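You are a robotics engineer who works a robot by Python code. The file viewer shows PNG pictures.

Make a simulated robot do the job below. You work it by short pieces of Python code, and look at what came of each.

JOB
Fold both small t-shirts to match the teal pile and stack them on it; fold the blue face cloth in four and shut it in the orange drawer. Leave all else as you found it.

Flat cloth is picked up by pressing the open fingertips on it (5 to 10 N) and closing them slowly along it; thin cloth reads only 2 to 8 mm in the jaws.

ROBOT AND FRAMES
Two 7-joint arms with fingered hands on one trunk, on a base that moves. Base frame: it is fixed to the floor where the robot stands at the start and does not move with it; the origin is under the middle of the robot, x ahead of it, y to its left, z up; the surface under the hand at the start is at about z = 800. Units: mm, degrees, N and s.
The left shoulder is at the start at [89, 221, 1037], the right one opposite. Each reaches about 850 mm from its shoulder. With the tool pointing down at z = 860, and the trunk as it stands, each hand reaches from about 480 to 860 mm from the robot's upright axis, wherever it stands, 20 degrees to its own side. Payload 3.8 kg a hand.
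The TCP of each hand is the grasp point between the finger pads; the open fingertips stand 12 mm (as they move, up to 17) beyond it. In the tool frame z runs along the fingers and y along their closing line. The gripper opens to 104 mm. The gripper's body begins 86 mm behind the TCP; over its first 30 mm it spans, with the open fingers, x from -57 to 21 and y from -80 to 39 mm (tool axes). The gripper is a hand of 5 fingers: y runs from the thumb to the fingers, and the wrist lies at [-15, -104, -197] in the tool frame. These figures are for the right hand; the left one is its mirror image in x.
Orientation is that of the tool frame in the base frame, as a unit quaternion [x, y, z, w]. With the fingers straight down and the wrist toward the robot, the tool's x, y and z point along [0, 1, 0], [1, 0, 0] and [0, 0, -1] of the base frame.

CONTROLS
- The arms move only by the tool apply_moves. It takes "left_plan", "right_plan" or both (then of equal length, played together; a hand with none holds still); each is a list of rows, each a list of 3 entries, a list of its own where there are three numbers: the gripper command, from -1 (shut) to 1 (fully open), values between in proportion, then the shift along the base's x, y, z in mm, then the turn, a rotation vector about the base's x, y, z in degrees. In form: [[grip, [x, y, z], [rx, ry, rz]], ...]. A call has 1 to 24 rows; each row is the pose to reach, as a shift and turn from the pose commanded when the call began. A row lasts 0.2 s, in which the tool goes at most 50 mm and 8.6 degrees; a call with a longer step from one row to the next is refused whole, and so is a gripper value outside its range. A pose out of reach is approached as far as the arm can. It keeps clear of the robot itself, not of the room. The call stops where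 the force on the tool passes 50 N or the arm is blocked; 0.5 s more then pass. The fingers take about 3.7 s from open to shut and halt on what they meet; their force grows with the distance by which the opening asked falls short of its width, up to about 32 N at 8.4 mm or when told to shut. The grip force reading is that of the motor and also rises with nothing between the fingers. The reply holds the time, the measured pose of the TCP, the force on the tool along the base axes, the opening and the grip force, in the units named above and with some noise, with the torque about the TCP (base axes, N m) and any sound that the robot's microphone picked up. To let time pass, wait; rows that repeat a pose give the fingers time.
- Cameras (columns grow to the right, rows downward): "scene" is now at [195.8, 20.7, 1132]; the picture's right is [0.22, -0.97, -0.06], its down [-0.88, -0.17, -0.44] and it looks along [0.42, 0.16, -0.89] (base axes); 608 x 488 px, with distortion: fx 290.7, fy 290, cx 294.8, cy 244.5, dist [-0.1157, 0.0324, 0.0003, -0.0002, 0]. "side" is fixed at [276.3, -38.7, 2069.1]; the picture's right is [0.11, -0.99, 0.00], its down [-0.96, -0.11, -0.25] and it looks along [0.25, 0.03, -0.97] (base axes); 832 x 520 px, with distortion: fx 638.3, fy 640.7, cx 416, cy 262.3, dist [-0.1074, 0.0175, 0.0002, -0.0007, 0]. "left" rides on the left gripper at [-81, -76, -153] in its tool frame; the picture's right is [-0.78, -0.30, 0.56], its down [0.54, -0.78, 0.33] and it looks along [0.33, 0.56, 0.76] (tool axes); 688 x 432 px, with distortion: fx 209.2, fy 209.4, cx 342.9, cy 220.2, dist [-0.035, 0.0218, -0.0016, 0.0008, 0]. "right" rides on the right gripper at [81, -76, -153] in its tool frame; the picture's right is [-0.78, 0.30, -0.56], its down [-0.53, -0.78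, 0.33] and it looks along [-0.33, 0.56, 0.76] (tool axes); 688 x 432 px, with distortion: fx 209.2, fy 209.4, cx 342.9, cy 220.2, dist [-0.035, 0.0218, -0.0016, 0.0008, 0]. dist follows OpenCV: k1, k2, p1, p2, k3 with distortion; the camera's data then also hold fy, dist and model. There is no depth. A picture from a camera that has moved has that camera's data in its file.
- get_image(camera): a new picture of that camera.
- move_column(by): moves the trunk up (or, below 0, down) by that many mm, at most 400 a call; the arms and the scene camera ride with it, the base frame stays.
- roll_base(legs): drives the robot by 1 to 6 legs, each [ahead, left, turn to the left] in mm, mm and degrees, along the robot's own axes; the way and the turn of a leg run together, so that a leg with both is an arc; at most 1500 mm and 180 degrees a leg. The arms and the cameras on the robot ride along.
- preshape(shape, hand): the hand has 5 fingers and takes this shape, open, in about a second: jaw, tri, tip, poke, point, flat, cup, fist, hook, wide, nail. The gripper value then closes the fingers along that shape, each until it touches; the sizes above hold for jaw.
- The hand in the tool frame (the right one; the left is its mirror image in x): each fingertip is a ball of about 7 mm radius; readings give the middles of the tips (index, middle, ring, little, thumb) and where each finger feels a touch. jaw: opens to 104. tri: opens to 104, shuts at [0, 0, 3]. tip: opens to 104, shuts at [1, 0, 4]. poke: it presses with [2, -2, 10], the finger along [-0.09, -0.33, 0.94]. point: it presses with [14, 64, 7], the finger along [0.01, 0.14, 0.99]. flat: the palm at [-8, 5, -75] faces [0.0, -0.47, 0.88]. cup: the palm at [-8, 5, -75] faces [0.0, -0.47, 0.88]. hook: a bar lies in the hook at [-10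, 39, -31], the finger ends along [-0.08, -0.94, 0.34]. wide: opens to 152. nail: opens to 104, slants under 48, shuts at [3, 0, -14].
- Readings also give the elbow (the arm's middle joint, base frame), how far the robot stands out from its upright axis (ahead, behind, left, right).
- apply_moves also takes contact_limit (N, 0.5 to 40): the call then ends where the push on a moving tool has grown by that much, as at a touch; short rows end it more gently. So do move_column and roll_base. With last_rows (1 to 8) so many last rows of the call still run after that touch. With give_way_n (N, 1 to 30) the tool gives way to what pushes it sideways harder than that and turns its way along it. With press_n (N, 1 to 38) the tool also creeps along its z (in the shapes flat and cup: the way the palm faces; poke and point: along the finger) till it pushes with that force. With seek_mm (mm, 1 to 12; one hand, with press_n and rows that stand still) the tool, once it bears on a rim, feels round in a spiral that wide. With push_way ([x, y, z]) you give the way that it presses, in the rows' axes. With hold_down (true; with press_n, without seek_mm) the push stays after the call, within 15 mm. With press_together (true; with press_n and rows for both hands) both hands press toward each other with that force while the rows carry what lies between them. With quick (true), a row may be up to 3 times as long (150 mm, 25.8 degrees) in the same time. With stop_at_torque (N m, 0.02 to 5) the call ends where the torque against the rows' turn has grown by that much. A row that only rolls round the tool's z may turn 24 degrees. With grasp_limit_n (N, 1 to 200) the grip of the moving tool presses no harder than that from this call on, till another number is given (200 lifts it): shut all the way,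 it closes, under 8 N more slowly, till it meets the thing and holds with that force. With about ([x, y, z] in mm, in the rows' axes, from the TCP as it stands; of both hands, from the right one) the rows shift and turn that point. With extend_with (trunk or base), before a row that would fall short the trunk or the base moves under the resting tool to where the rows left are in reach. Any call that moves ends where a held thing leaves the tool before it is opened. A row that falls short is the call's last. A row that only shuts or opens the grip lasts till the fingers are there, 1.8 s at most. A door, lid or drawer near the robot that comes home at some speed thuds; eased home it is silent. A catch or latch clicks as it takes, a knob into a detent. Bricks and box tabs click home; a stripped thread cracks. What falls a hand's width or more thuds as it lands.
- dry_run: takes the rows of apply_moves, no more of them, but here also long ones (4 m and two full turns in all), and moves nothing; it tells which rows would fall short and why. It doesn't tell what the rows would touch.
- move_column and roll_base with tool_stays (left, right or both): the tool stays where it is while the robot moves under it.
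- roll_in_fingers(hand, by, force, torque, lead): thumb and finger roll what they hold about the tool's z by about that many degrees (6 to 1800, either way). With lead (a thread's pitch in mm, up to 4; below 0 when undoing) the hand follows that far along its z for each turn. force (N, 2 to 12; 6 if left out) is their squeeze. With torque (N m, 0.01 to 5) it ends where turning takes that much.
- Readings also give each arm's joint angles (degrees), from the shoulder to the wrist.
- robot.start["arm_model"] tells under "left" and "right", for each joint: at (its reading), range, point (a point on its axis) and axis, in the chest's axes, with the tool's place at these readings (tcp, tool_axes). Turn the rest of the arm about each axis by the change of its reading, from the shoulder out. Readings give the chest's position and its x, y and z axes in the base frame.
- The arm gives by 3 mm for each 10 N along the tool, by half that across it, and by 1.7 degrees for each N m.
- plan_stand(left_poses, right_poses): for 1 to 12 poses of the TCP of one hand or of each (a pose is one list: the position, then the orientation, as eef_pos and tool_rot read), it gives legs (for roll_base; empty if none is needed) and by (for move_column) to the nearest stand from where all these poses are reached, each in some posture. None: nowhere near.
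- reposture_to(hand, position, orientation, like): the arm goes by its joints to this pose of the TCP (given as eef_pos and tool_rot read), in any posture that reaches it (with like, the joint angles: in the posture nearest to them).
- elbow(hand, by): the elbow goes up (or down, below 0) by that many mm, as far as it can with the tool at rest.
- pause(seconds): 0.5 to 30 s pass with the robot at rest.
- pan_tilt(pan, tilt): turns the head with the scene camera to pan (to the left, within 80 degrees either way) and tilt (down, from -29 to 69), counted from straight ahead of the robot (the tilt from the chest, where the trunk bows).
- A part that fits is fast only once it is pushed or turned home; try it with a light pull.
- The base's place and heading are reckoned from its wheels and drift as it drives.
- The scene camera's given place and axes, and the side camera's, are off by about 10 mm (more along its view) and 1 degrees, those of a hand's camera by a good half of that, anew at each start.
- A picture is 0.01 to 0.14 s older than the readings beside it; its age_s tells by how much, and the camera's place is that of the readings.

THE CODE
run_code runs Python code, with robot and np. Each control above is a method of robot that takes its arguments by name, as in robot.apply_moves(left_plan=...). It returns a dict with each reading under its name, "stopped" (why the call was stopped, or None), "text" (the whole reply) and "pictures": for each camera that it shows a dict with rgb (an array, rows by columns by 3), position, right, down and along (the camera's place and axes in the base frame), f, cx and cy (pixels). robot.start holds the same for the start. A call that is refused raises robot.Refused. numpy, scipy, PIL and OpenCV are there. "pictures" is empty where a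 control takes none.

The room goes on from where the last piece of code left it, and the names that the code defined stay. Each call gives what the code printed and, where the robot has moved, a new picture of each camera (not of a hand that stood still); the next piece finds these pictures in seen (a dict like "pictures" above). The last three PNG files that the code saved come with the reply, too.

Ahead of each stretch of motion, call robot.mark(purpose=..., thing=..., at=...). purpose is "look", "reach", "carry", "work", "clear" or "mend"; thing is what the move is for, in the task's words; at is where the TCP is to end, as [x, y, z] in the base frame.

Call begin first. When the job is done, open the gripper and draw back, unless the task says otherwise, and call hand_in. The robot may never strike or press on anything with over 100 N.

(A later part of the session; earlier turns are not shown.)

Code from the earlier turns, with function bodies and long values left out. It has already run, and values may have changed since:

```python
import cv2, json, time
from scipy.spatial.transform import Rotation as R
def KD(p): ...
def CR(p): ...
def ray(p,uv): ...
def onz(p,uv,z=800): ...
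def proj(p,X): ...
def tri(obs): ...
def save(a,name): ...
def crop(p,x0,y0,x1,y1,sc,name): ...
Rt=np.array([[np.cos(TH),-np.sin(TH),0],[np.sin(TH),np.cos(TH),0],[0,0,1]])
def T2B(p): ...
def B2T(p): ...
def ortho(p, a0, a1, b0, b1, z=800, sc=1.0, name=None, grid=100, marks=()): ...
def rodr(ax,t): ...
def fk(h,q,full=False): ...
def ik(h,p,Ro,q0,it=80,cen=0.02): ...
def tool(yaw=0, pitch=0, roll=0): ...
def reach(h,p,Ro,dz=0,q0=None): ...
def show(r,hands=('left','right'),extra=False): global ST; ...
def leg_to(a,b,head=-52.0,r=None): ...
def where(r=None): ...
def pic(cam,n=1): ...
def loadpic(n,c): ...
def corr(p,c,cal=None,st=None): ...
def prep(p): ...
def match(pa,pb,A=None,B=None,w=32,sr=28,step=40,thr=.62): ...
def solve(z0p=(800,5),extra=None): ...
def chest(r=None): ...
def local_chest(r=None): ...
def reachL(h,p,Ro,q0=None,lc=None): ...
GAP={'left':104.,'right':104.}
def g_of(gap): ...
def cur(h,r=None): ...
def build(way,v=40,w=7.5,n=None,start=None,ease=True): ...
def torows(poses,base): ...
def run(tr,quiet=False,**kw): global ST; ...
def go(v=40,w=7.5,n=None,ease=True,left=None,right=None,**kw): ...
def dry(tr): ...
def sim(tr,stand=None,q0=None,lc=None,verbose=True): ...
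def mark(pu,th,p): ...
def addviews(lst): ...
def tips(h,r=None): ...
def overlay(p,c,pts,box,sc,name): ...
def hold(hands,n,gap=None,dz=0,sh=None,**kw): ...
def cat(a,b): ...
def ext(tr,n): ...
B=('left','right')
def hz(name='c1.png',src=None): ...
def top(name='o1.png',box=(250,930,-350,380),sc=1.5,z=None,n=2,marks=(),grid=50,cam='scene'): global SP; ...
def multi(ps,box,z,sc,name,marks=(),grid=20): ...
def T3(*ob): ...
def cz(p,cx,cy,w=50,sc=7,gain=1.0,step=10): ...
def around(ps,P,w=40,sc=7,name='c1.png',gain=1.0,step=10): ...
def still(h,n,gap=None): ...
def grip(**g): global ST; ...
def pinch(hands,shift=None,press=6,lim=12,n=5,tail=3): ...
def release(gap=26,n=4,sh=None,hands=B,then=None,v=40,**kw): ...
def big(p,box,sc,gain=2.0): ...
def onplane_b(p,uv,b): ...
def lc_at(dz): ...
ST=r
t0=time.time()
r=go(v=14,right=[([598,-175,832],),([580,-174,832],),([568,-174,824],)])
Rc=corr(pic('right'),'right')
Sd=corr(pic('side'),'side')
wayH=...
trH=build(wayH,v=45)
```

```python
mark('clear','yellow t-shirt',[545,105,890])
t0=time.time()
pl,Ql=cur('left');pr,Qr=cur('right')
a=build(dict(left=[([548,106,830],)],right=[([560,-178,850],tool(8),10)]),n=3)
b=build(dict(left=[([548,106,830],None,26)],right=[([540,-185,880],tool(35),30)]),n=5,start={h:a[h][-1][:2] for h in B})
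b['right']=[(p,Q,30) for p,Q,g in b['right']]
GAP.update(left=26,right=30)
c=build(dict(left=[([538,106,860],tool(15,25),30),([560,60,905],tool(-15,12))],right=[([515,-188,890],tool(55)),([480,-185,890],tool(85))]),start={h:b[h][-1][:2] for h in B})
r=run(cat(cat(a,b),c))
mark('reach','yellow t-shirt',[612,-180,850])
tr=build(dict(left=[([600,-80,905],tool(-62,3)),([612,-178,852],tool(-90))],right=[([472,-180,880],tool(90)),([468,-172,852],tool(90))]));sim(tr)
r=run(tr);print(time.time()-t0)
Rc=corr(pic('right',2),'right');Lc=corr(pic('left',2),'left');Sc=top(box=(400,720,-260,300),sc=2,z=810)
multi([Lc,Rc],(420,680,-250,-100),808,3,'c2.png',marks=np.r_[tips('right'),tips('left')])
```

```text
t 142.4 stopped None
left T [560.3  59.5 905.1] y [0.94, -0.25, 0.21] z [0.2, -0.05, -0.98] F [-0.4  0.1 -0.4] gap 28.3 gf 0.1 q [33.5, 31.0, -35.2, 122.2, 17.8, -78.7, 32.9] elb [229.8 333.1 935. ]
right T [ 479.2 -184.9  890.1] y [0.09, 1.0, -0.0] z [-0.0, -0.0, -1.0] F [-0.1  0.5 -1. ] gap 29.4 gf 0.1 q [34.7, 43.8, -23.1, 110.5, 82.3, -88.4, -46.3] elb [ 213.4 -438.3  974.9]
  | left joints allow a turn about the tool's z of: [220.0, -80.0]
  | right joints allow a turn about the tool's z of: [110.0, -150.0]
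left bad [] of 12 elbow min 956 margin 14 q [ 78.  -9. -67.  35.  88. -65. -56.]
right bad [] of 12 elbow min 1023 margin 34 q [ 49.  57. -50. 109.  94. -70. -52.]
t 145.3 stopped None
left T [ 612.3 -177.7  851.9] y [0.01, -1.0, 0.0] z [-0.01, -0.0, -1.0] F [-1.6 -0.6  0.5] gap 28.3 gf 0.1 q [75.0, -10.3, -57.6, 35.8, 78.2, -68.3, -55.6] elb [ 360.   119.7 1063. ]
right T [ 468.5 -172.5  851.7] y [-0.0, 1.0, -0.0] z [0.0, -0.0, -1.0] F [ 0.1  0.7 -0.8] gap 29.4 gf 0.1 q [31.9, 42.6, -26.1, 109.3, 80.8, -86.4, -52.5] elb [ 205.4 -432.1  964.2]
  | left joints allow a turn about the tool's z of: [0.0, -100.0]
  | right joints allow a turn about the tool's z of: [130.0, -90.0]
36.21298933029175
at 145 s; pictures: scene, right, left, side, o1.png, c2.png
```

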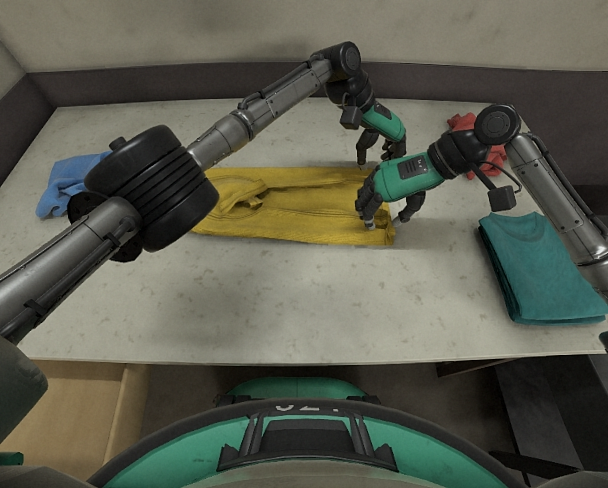

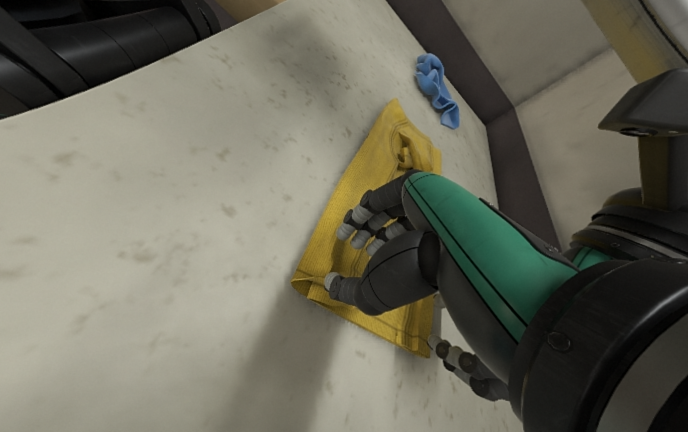

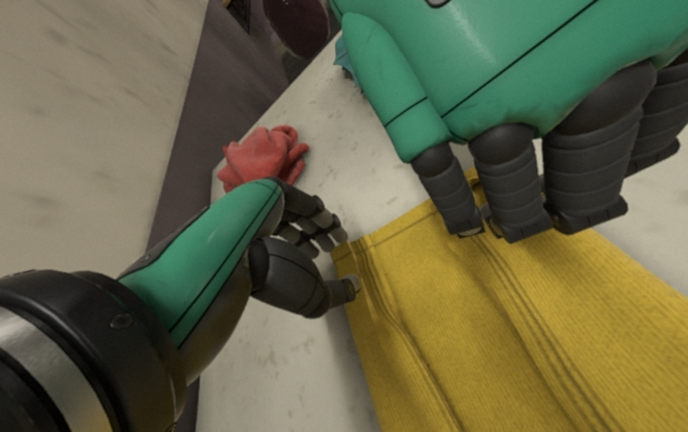

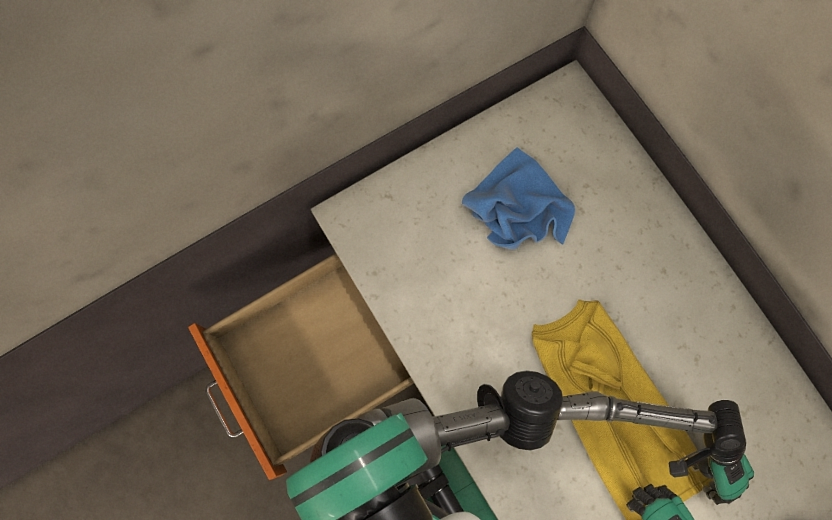

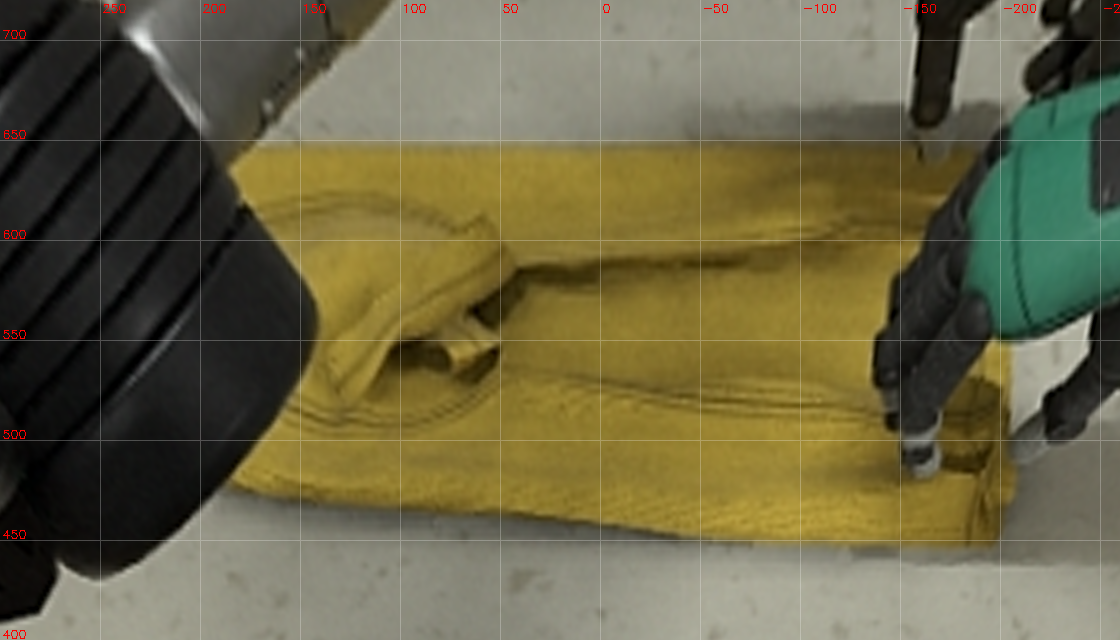

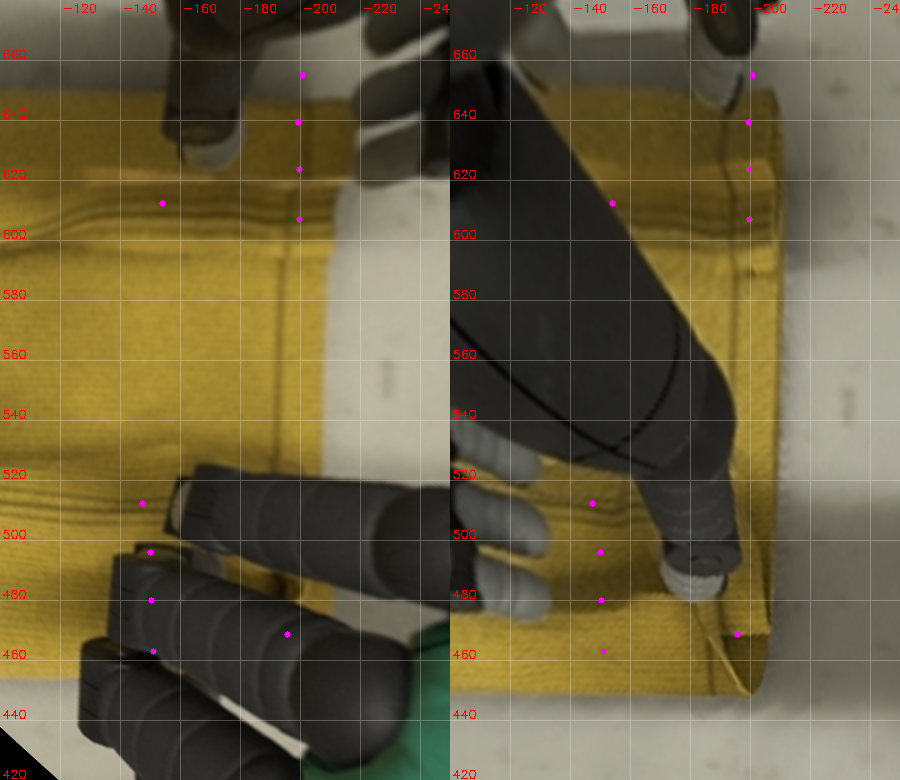

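```python
mark('work','yellow t-shirt',[620,-170,815])
t0=time.time()
r=go(n=4,left=[([620,-181,821],None,32)],right=[([468,-170,821],None,32)],quiet=True)
r=pinch(B,shift={'left':-12,'right':12},n=7,press=7,lim=14)
print(time.time()-t0,r['left_fingertips'],r['right_fingertips']);hz()
```

```text
pressed [('left', array([ 618.3, -180.4,  815. ]), 4.6), ('right', array([ 468.8, -169.3,  812.9]), 5.1)]
t 148.5 stopped None
left T [ 617.9 -178.   813.2] y [0.0, -1.0, 0.01] z [-0.0, -0.01, -1.0] F [-2.5 -1.2  4.7] gap 17.1 gf 7.1 q [78.5, -20.7, -53.7, 10.9, 80.8, -64.1, -71.2] elb [ 348.9   71.2 1087.1]
right T [ 468.6 -164.   811.3] y [-0.0, 1.0, 0.0] z [0.01, 0.0, -1.0] F [-0.1  1.5  4.5] gap 19.6 gf 10.8 q [29.2, 40.9, -28.6, 106.2, 77.6, -82.1, -56.0] elb [ 198.2 -425.3  953.1]
  | left hand out of reach, approached as far as the arm can: row 3 (row 3: joint 2, 4 at its end (1 is at the shoulder); short by 1.0 mm and 0.0 degrees)
  | left joints allow a turn about the tool's z of: [0.0, 0.0]
  | right joints allow a turn about the tool's z of: [160.0, -120.0]
18.202040910720825 [[-5.7, 11.4, 3.4], [10.9, 14.4, 3.2], [28.2, 11.4, 0.5], [43.4, 14.4, -12.5], [-0.5, -5.0, 0.8]] [[6.0, 13.2, 2.4], [-11.5, 15.8, 1.9], [-28.0, 15.1, -0.2], [-42.3, 17.2, -12.3], [2.1, -3.0, -0.7]]
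at 150 s; pictures: scene, right, left, side, c1.png
```

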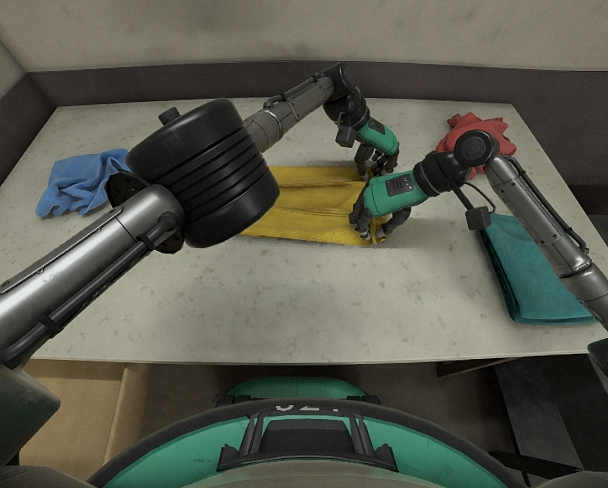

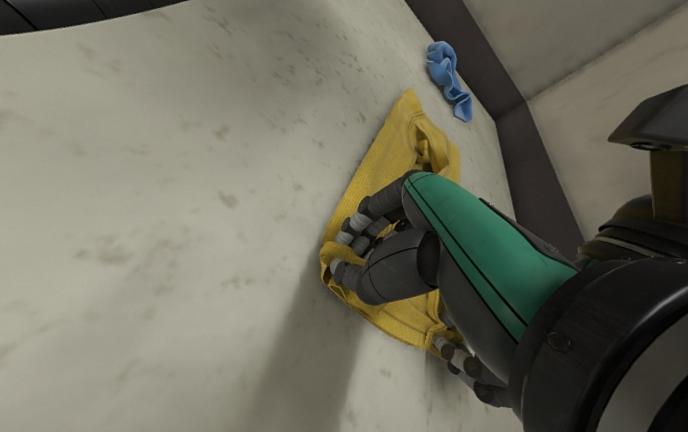

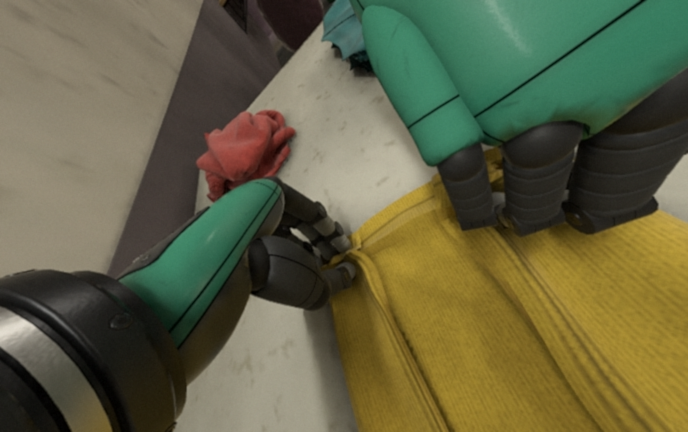

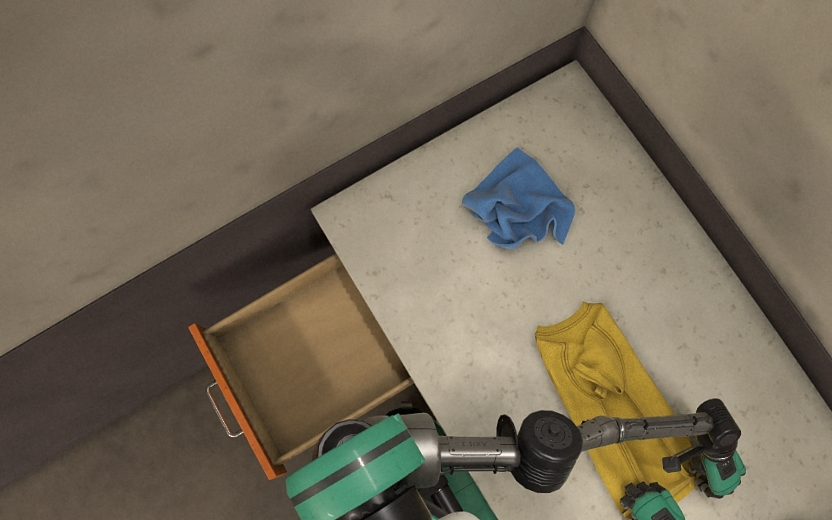

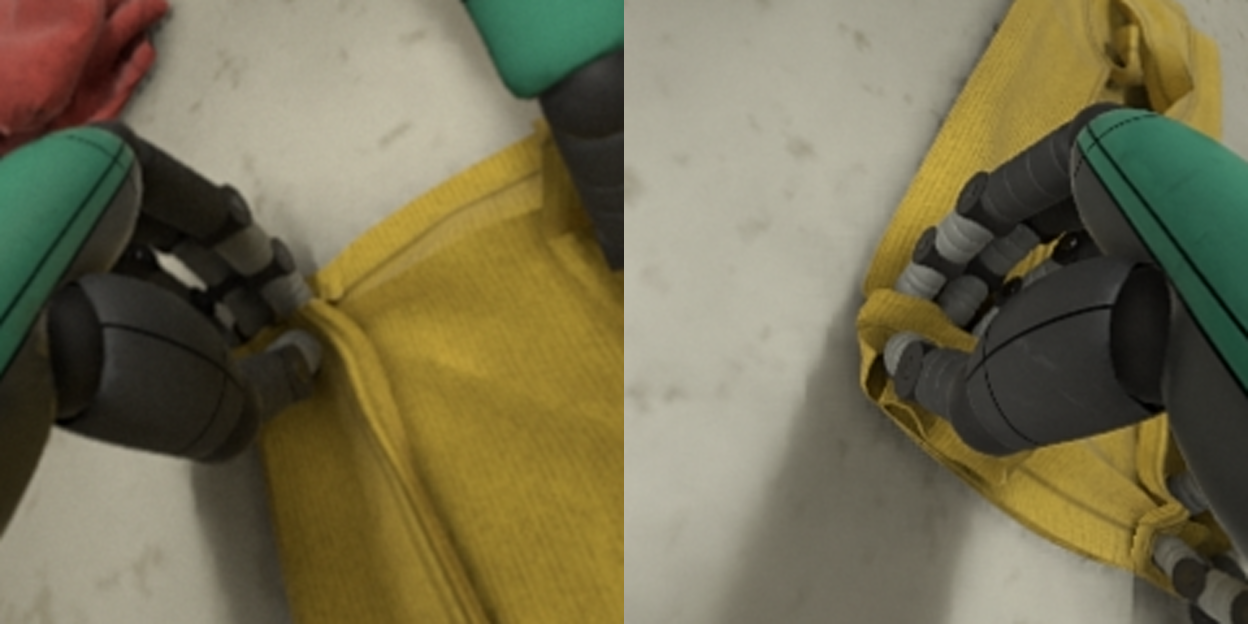

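```python
t0=time.time();r=grip(left=0,right=0,grasp_limit_n=16);print(time.time()-t0,r['left_fingertips'],r['right_fingertips'])
Sd=corr(pic('side'),'side');ortho(Sd,400,720,-260,300,z=808,sc=2,grid=50,name='o1.png')
pl=cur('left')[0];pr=cur('right')[0]
wayH=dict(left=[([616,-165,845],),([614,-75,935],tool(-90,10)),([614,3,985],tool(-90,18)),([617,95,915],tool(-90,28)),([620,172,845],tool(-90,36))],
          right=[([470,-152,845],),([476,-68,935],tool(90,-6)),([484,3,985],tool(90,-12)),([492,95,915],tool(90,-18)),([498,172,845],tool(90,-22))])
trH=build(wayH,v=36);sim(trH);dry(trH);
```

```text
t 150.4 stopped None
left T [ 618.  -177.2  813.7] y [0.0, -1.0, 0.01] z [-0.0, -0.01, -1.0] F [-1.8 -0.9  4.9] gap 10.1 gf 16.4 q [81.4, -23.6, -59.8, 3.8, 89.5, -63.4, -74.8] elb [ 343.7   56.4 1099.1]
right T [ 469.2 -163.8  811.8] y [0.0, 1.0, 0.0] z [0.01, 0.0, -1.0] F [0.2 1.7 5. ] gap 12.3 gf 15.8 q [29.3, 40.9, -28.5, 106.4, 77.7, -82.2, -55.9] elb [ 198.9 -424.5  952.1]
  | left_mean force: [-2.03, 0.83, 5.01]
  | right_mean force: [1.41, 1.05, 5.17]
  | left joints allow a turn about the tool's z of: [0.0, 0.0]
  | right joints allow a turn about the tool's z of: [160.0, -120.0]
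6.341424465179443 [[-6.1, 10.4, 3.0], [10.5, 10.8, 2.7], [27.6, 8.4, 1.0], [42.7, 9.9, -11.7], [-0.8, -6.2, 1.1]] [[5.8, 11.1, 3.6], [-10.4, 12.4, 3.1], [-27.7, 9.8, -0.3], [-42.3, 12.1, -12.5], [0.3, -5.1, -0.8]]
left bad [(0, 3), (1, 8), (2, 14), (3, 21), (4, 26), (5, 31), (6, 34), (7, 37), (8, 38), (9, 37), (10, 34), (11, 30), (12, 24), (13, 17), (14, 10), (15, 6)] of 16 elbow min 1076 margin 0 q [  75.   17.    4.    2.   70. -102. -114.]
right bad [] of 16 elbow min 991 margin 8 q [ 82. -15. -85.  52.  79. -74. -25.]
left hand would fall short: row 1, 2, 3, 4, 5, 6, 7, 8, 9, 10, 11, 12, 13, 14, 15, 16 (row 1: joint 2, 4 at its end (1 is at the shoulder); short by 14.0 mm and 0.0 degrees; another posture of the arm reaches the last pose; with extend_with the robot looks for a place from which the rows are in reach)
right hand would fall short: row 6, 7, 8, 9, 10, 11, 12, 13, 14, 15, 16 (row 6: the arm would meet the other arm; short by 14.0 mm and 1.0 degrees; the last pose is in reach with the trunk moved by -50.0 mm; with extend_with the robot looks for a place from which the rows are in reach)
left fingertips at the last pose, as now bent (base frame): [[506.0, -384.0, 846.0], [516.0, -397.0, 846.0], [530.0, -408.0, 847.0], [544.0, -417.0, 858.0], [520.0, -379.0, 839.0]]
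right fingertips at the last pose, as now bent (base frame): [[445.0, -276.0, 835.0], [456.0, -289.0, 835.0], [465.0, -303.0, 839.0], [479.0, -310.0, 850.0], [437.0, -288.0, 844.0]]
at 150 s; pictures: scene, left, side, o1.png
```

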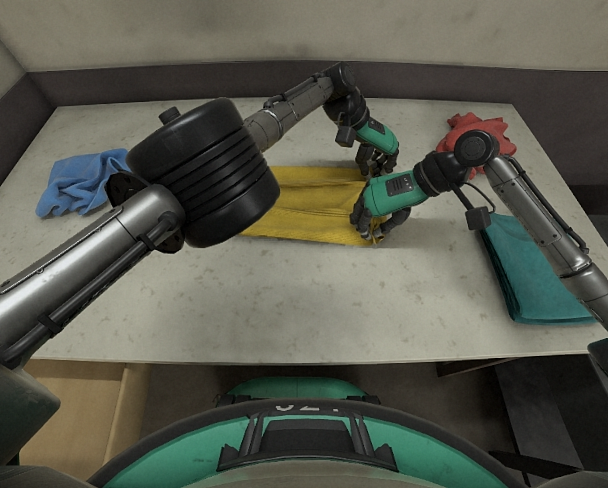

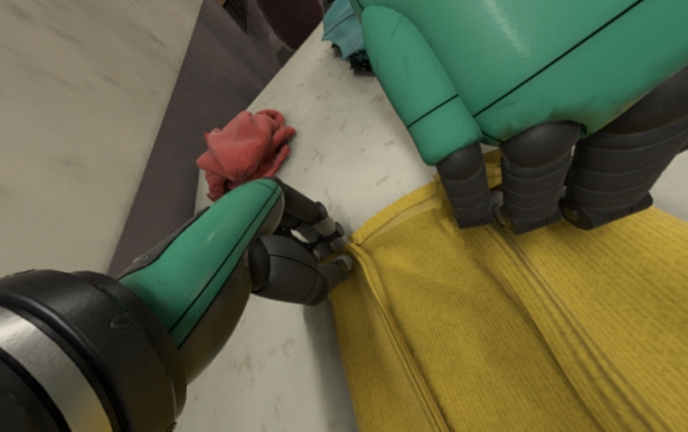

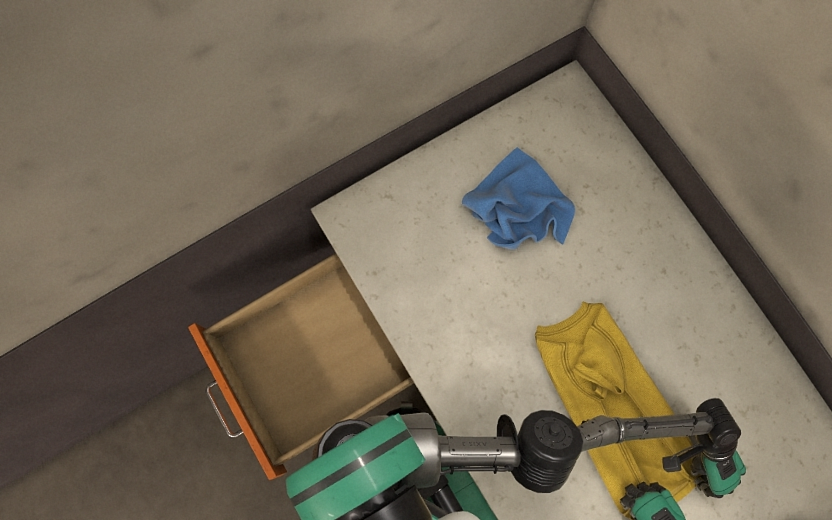

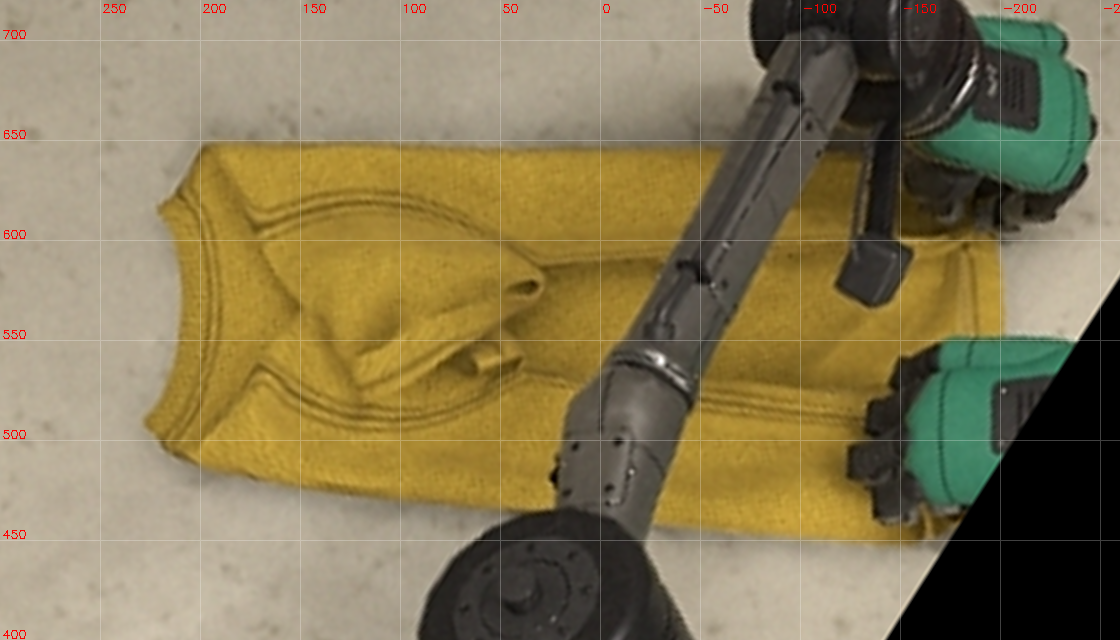

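```python
q=np.array(ST['left_joint angles'])
for q4 in(2,4,8,12,16,20,25,30,40,50):
    qq=q.copy();qq[3]=q4;p,Ro,pts,_=fk('left',qq,True);print(q4,round(np.linalg.norm(pts[5]-pts[1]),1),end=' | ')
print()
def toL(p,Q,st=None):
    st=where() if st is None else st;Z=R.from_euler('z',st[2],degrees=True).as_matrix();return Z.T@(np.array(p)-[st[0],st[1],0]),Z.T@Q
def fkT(h,q,full=False):
    c,A=chest();p,Ro,pts,_=fk(h,q,True)
    return (B2T(A@p+c),Rt.T@A@Ro,B2T(pts@A.T+c)) if full else (B2T(A@p+c),Rt.T@A@Ro)
def ikT(h,p,Q,q0,**k):
    c,A=chest();return ik(h,A.T@(T2B(p)-c),A.T@Rt@Q,q0,**k)
print(fkT('left',q)[0],cur('left')[0])
for tgt,Q in (([616,-165,845],tool(-90)),([616,-160,850],tool(-88,0)),([616,-150,860],tool(-85,0))):
    q1,e1,e2=ikT('left',np.array(tgt,float),Q,[75,-10,-57,40,78,-68,-55]);print(q1,e1,e2)
    print(np.array([fkT('left',q+(q1-q)*u)[0] for u in np.linspace(0,1,6)]).round().tolist())
for tgt,Q in (([616,-165,845],tool(-90)),([622,-172,840],tool(-92)),([618,-177,835],tool(-90)),([624,-177,835],tool(-90))):
    print(tgt);dry(build(dict(left=[(tgt,Q)]),n=3))
```

```text
2 621.1 | 4 621.8 | 8 622.8 | 12 622.9 | 16 622.4 | 20 621.0 | 25 618.3 | 30 614.4 | 40 603.1 | 50 587.2 | 
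[ 618.4 -177.1  814.5] [ 618.  -177.2  813.7]
[ 76.6  -7.9 -64.2  35.9  85.4 -66.3 -57. ] 0.0001769953966706921 5.687591223191495e-05
[[618.0, -177.0, 815.0], [623.0, -177.0, 822.0], [625.0, -175.0, 830.0], [624.0, -172.0, 836.0], [621.0, -169.0, 841.0], [616.0, -165.0, 845.0]]
[ 76.   -5.2 -64.5  40.9  84.2 -65.9 -52.6] 0.001174026710317814 0.0003751780179749317
[[618.0, -177.0, 815.0], [624.0, -176.0, 824.0], [627.0, -174.0, 832.0], [627.0, -170.0, 839.0], [623.0, -165.0, 845.0], [616.0, -160.0, 850.0]]
[ 75.3  -1.2 -64.5  48.   82.3 -65.6 -46.4] 0.000468352796520544 0.00015806649770799933
[[618.0, -177.0, 815.0], [627.0, -175.0, 826.0], [631.0, -171.0, 837.0], [630.0, -165.0, 846.0], [625.0, -158.0, 854.0], [616.0, -150.0, 860.0]]
[616, -165, 845]
left hand would fall short: row 1, 2, 3 (row 1: joint 2, 4 at its end (1 is at the shoulder); short by 11.0 mm and 0.0 degrees; another posture of the arm reaches the last pose; with extend_with the robot looks for a place from which the rows are in reach)
left fingertips at the last pose, as now bent (base frame): [[238.0, -588.0, 839.0], [248.0, -602.0, 839.0], [261.0, -613.0, 842.0], [269.0, -626.0, 854.0], [253.0, -582.0, 841.0]]
[622, -172, 840]
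left hand would fall short: row 1, 2, 3 (row 1: joint 2, 4 at its end (1 is at the shoulder); short by 9.0 mm and 1.0 degrees; another posture of the arm reaches the last pose; with extend_with the robot looks for a place from which the rows are in reach)
left fingertips at the last pose, as now bent (base frame): [[236.0, -597.0, 834.0], [246.0, -611.0, 834.0], [258.0, -623.0, 837.0], [265.0, -636.0, 849.0], [252.0, -592.0, 836.0]]
[618, -177, 835]
left hand would fall short: row 1, 2, 3 (row 1: joint 2, 4 at its end (1 is at the shoulder); short by 7.0 mm and 0.0 degrees; another posture of the arm reaches the last pose; with extend_with the robot looks for a place from which the rows are in reach)
left fingertips at the last pose, as now bent (base frame): [[229.0, -597.0, 829.0], [240.0, -611.0, 829.0], [253.0, -622.0, 832.0], [260.0, -635.0, 844.0], [245.0, -591.0, 831.0]]
[624, -177, 835]
left hand would fall short: row 1 (row 1: joint 2, 4 at its end (1 is at the shoulder); short by 5.0 mm and 0.0 degrees; another posture of the arm reaches the last pose; with extend_with the robot looks for a place from which the rows are in reach)
left fingertips at the last pose, as now bent (base frame): [[233.0, -602.0, 829.0], [244.0, -616.0, 829.0], [256.0, -627.0, 832.0], [264.0, -640.0, 844.0], [249.0, -596.0, 831.0]]
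at 150 s; pictures: scene, side
```

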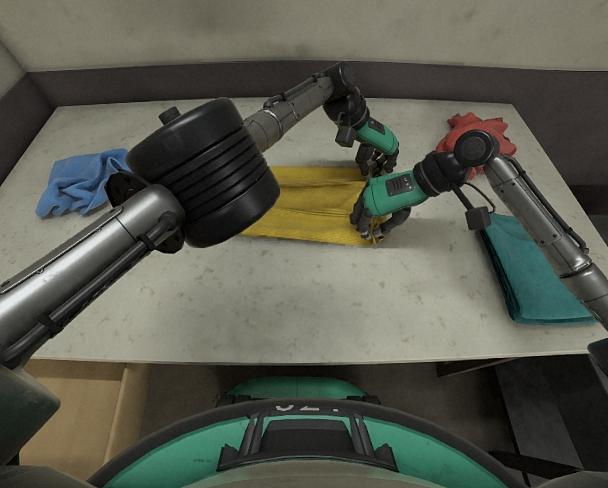

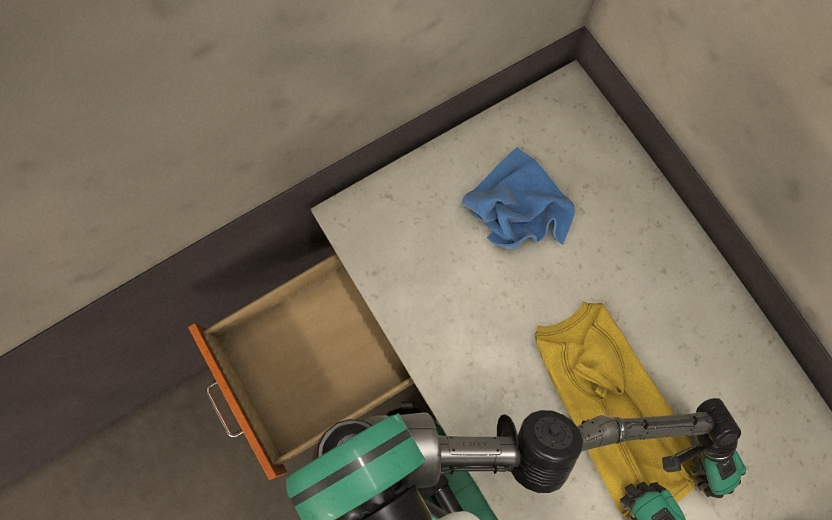

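```python
def mk(da,right_end=494,pl=36,pr=-22):
    Q=tool(-90)
    a=dict(left=[(np.array(p,float),Q,0) for p in([622+da,-178,820],[626+da,-177,828],[625+da/2,-173,836],[618,-165,845])],
           right=[(np.array(p,float),tool(90),0) for p in([470,-164,818],[472,-163,827],[473,-159,836],[473,-152,845])])
    way=dict(left=[([616,-75,935],tool(-90,10)),([617,0,985],tool(-90,18)),([619,90,915],tool(-90,28)),([622,166,845],tool(-90,pl))],
          right=[([476,-68,935],tool(90,-6)),([482,0,985],tool(90,-12)),([488,90,915],tool(90,-18)),([right_end,166,845],tool(90,pr))])
    return cat(a,build(way,v=36,start={h:a[h][-1][:2] for h in B}))
for da in(0,3,6):
    print(da);dry(mk(da))
```

```text
0
every row is in reach
left fingertips at the last pose, as now bent (base frame): [[502.0, -389.0, 846.0], [513.0, -403.0, 846.0], [527.0, -413.0, 847.0], [540.0, -422.0, 858.0], [517.0, -384.0, 839.0]]
right fingertips at the last pose, as now bent (base frame): [[437.0, -277.0, 835.0], [449.0, -289.0, 835.0], [458.0, -304.0, 839.0], [472.0, -311.0, 850.0], [430.0, -289.0, 844.0]]
3
left hand would fall short: row 1, 2 (row 1: the arm is stretched; short by 6.0 mm and 0.0 degrees; another posture of the arm reaches the last pose; with extend_with the robot looks for a place from which the rows are in reach)
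left fingertips at the last pose, as now bent (base frame): [[502.0, -389.0, 846.0], [513.0, -403.0, 846.0], [527.0, -413.0, 847.0], [540.0, -422.0, 858.0], [517.0, -384.0, 839.0]]
right fingertips at the last pose, as now bent (base frame): [[437.0, -277.0, 835.0], [449.0, -289.0, 835.0], [458.0, -304.0, 839.0], [472.0, -311.0, 850.0], [430.0, -289.0, 844.0]]
6
left hand would fall short: row 1, 2 (row 1: the arm is stretched; short by 9.0 mm and 0.0 degrees; another posture of the arm reaches the last pose; with extend_with the robot looks for a place from which the rows are in reach)
left fingertips at the last pose, as now bent (base frame): [[502.0, -389.0, 846.0], [513.0, -403.0, 846.0], [527.0, -413.0, 847.0], [540.0, -422.0, 858.0], [517.0, -384.0, 839.0]]
right fingertips at the last pose, as now bent (base frame): [[437.0, -277.0, 835.0], [449.0, -289.0, 835.0], [458.0, -304.0, 839.0], [472.0, -311.0, 850.0], [430.0, -289.0, 844.0]]
at 150 s; pictures: scene, side
```

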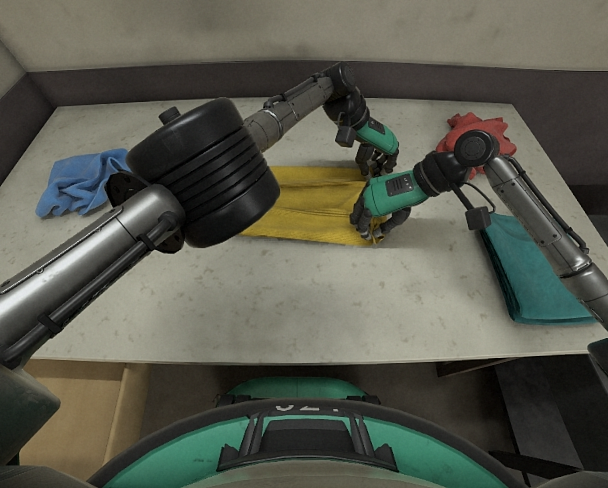

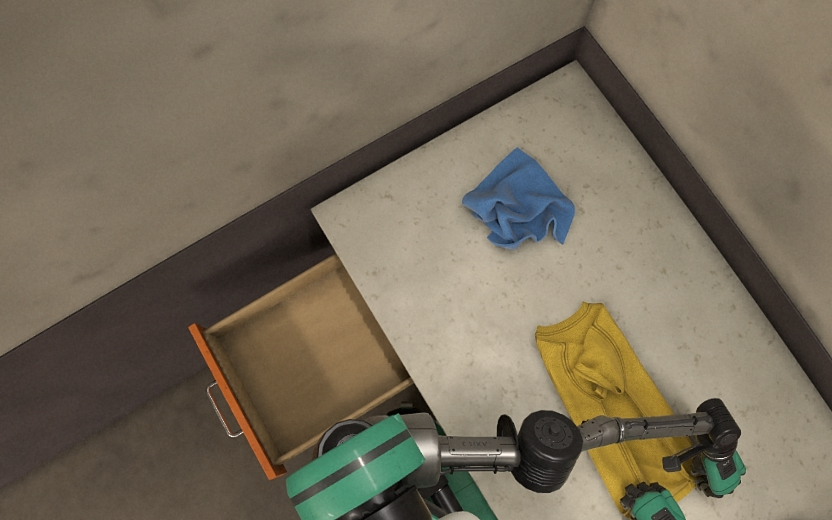

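```python
Q=tool(-90)
a=dict(left=[(np.array(p,float),Q,0) for p in([622,-178,820],[626,-177,828],[625,-173,836],[618,-165,845])],
       right=[(np.array(p,float),tool(90),0) for p in([470,-164,818],[472,-163,827],[473,-159,836],[473,-152,845])])
way=dict(left=[([616,-80,922],tool(-90,10)),([617,-5,965],tool(-90,18)),([619,75,905],tool(-90,28)),([622,140,850],tool(-90,36))],
      right=[([477,-73,920],tool(90,-6)),([484,-5,962],tool(90,-12)),([490,75,905],tool(90,-18)),([496,142,848],tool(90,-22))])
tr=cat(a,build(way,v=30,start={h:a[h][-1][:2] for h in B}));d=dry(tr)
if 'every row' in d['text']:
    mark('work','yellow t-shirt',[622,140,850])
    t0=time.time();r=run(tr);print(time.time()-t0)
    Sd=corr(pic('side'),'side');Sc=corr(pic('scene'),'scene');save(np.hstack([ortho(p,420,700,-80,280,z=815,sc=2,grid=50) for p in(Sc,Sd)]),'o1.png')
```

```text
every row is in reach
left fingertips at the last pose, as now bent (base frame): [[482.0, -405.0, 851.0], [492.0, -419.0, 851.0], [506.0, -429.0, 852.0], [520.0, -438.0, 863.0], [496.0, -400.0, 844.0]]
right fingertips at the last pose, as now bent (base frame): [[420.0, -293.0, 838.0], [431.0, -306.0, 838.0], [440.0, -320.0, 842.0], [454.0, -327.0, 853.0], [412.0, -305.0, 847.0]]
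t 154.8 stopped None
left T [622.2 140.9 848.2] y [0.0, -0.81, 0.58] z [0.0, -0.58, -0.81] F [-1.7 -0.4  0. ] gap 3.1 gf 16.0 q [61.8, 32.5, -51.1, 42.6, 131.1, -83.6, -99.0] elb [ 315.6  334.5 1022. ]
right T [495.4 141.3 844.4] y [-0.01, 0.93, -0.38] z [-0.01, -0.38, -0.93] F [ 0.4  0.2 -0.8] gap 8.1 gf 16.6 q [78.2, -8.5, -80.1, 61.2, 73.7, -78.1, -23.4] elb [ 361.  -172.8 1069. ]
  | left joints allow a turn about the tool's z of: [10.0, -70.0]
  | right joints allow a turn about the tool's z of: [100.0, -30.0]
35.36873507499695
at 155 s; pictures: scene, right, left, side, o1.png
```

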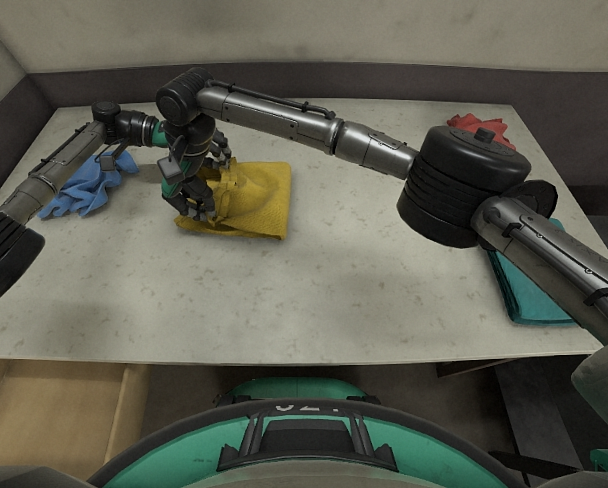

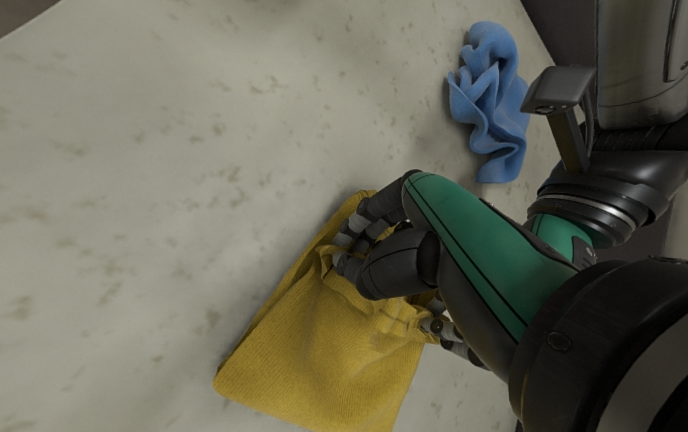

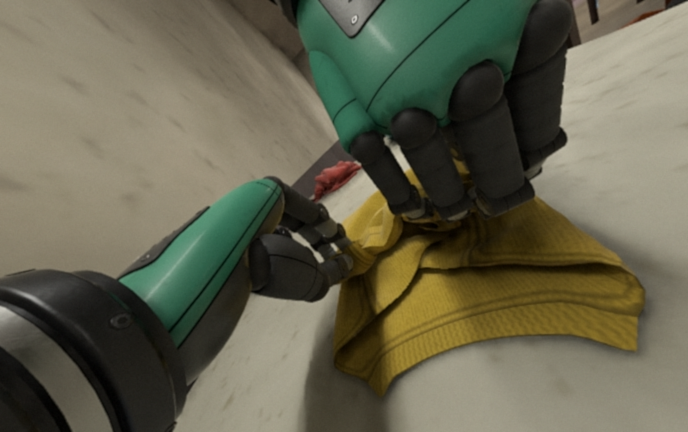

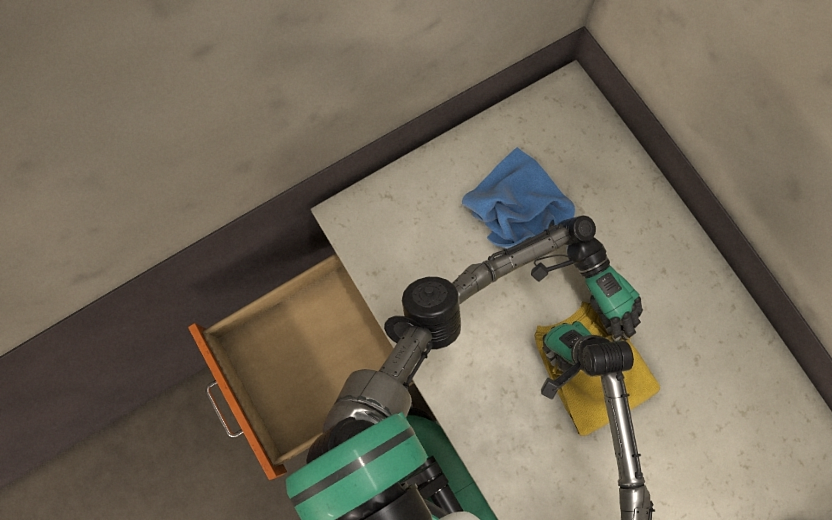

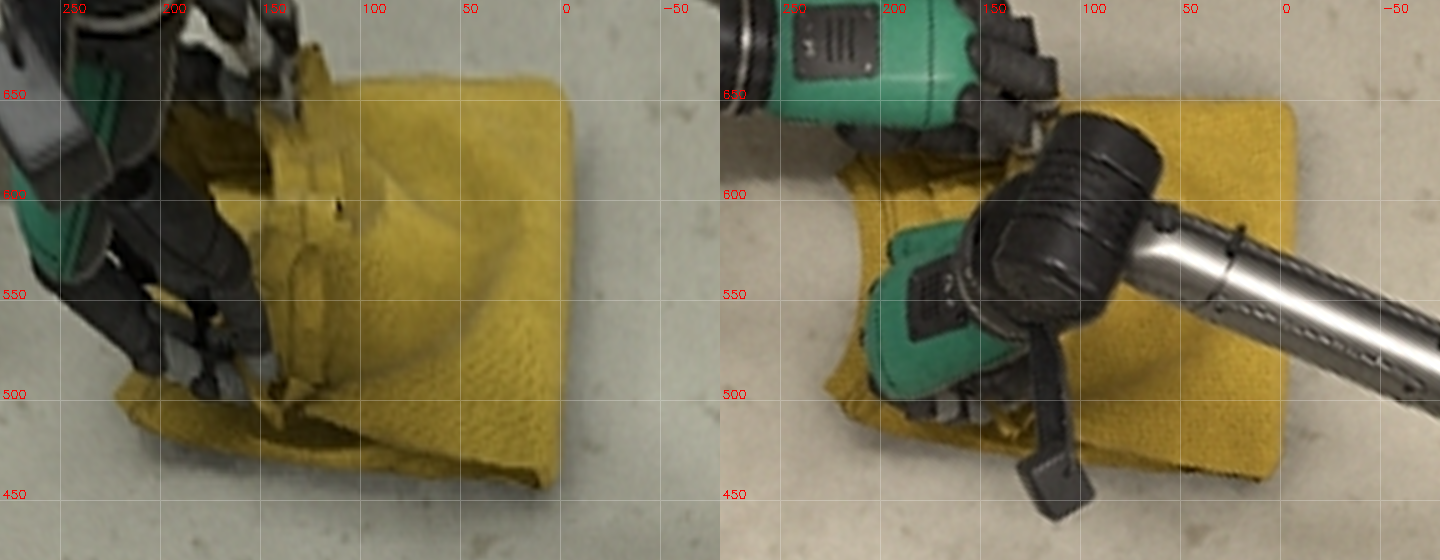

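```python
mark('work','yellow t-shirt',[621,166,838])
t0=time.time()
tr=build(dict(left=[([621,157,848],tool(-90,40)),([621,167,838],tool(-90,44))],right=[([497,155,846],tool(90,-26)),([498,162,838],tool(90,-30))]),v=10);d=dry(tr)
r=run(tr)
mark('clear','yellow t-shirt',[621,230,890])
r=release(gap=26,then=dict(left=[([621,200,846],tool(-90,40),30),([621,235,895],tool(-90,25),30)],right=[([498,195,846],tool(90,-26),30),([480,200,900],tool(88,-8),30)]),v=25);print(time.time()-t0)
Sd=corr(pic('side'),'side');Sc=corr(pic('scene'),'scene');Lc=corr(pic('left'),'left');Rc=corr(pic('right'),'right')
save(np.vstack([np.hstack([ortho(p,430,690,-30,260,z=820,sc=2.2,grid=50) for p in ps]) for ps in((Sc,Sd),(Lc,Rc))]),'o1.png')
```

```text
every row is in reach
left fingertips at the last pose, as now bent (base frame): [[501.0, -388.0, 841.0], [513.0, -401.0, 840.0], [528.0, -411.0, 839.0], [543.0, -417.0, 849.0], [516.0, -384.0, 833.0]]
right fingertips at the last pose, as now bent (base frame): [[437.0, -283.0, 830.0], [448.0, -296.0, 831.0], [456.0, -311.0, 834.0], [472.0, -318.0, 846.0], [431.0, -294.0, 840.0]]
t 156.7 stopped None
left T [619.1 165.8 839. ] y [-0.0, -0.72, 0.7] z [-0.01, -0.7, -0.72] F [-1.7 -0.4 -0.1] gap 3.1 gf 15.9 q [71.2, 19.0, -48.8, 4.6, 131.4, -101.8, -114.8] elb [ 357.1  270.5 1048. ]
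right T [498.6 162.1 838.9] y [0.01, 0.87, -0.5] z [-0.0, -0.5, -0.87] F [ 0.7 -0.1 -1. ] gap 7.8 gf 16.3 q [82.6, -21.2, -85.7, 43.5, 76.4, -80.0, -25.8] elb [ 345.1 -112.2 1090.8]
  | left joints allow a turn about the tool's z of: [0.0, 0.0]
  | right joints allow a turn about the tool's z of: [50.0, 0.0]
t 159.1 stopped None
left T [619.9 171.9 839.3] y [-0.0, -0.73, 0.69] z [-0.01, -0.69, -0.73] F [-1.6  0.   0. ] gap 27.7 gf 0.0 q [69.4, 22.8, -54.6, 11.8, 137.7, -99.3, -112.6] elb [ 347.7  287.8 1040. ]
right T [497.5 173.6 839.2] y [0.01, 0.88, -0.48] z [-0.0, -0.48, -0.88] F [ 0.4  0.2 -1. ] gap 28.0 gf 0.0 q [85.0, -23.4, -90.0, 40.3, 82.2, -77.2, -26.4] elb [ 341.6 -101.9 1099.9]
  | left hand out of reach, approached as far as the arm can: row 5 (row 5: the arm is stretched; short by 7.0 mm and 1.0 degrees)
  | left joints allow a turn about the tool's z of: [0.0, 0.0]
  | right joints allow a turn about the tool's z of: [60.0, 0.0]
28.362565279006958
at 159 s; pictures: scene, right, left, side, o1.png
```

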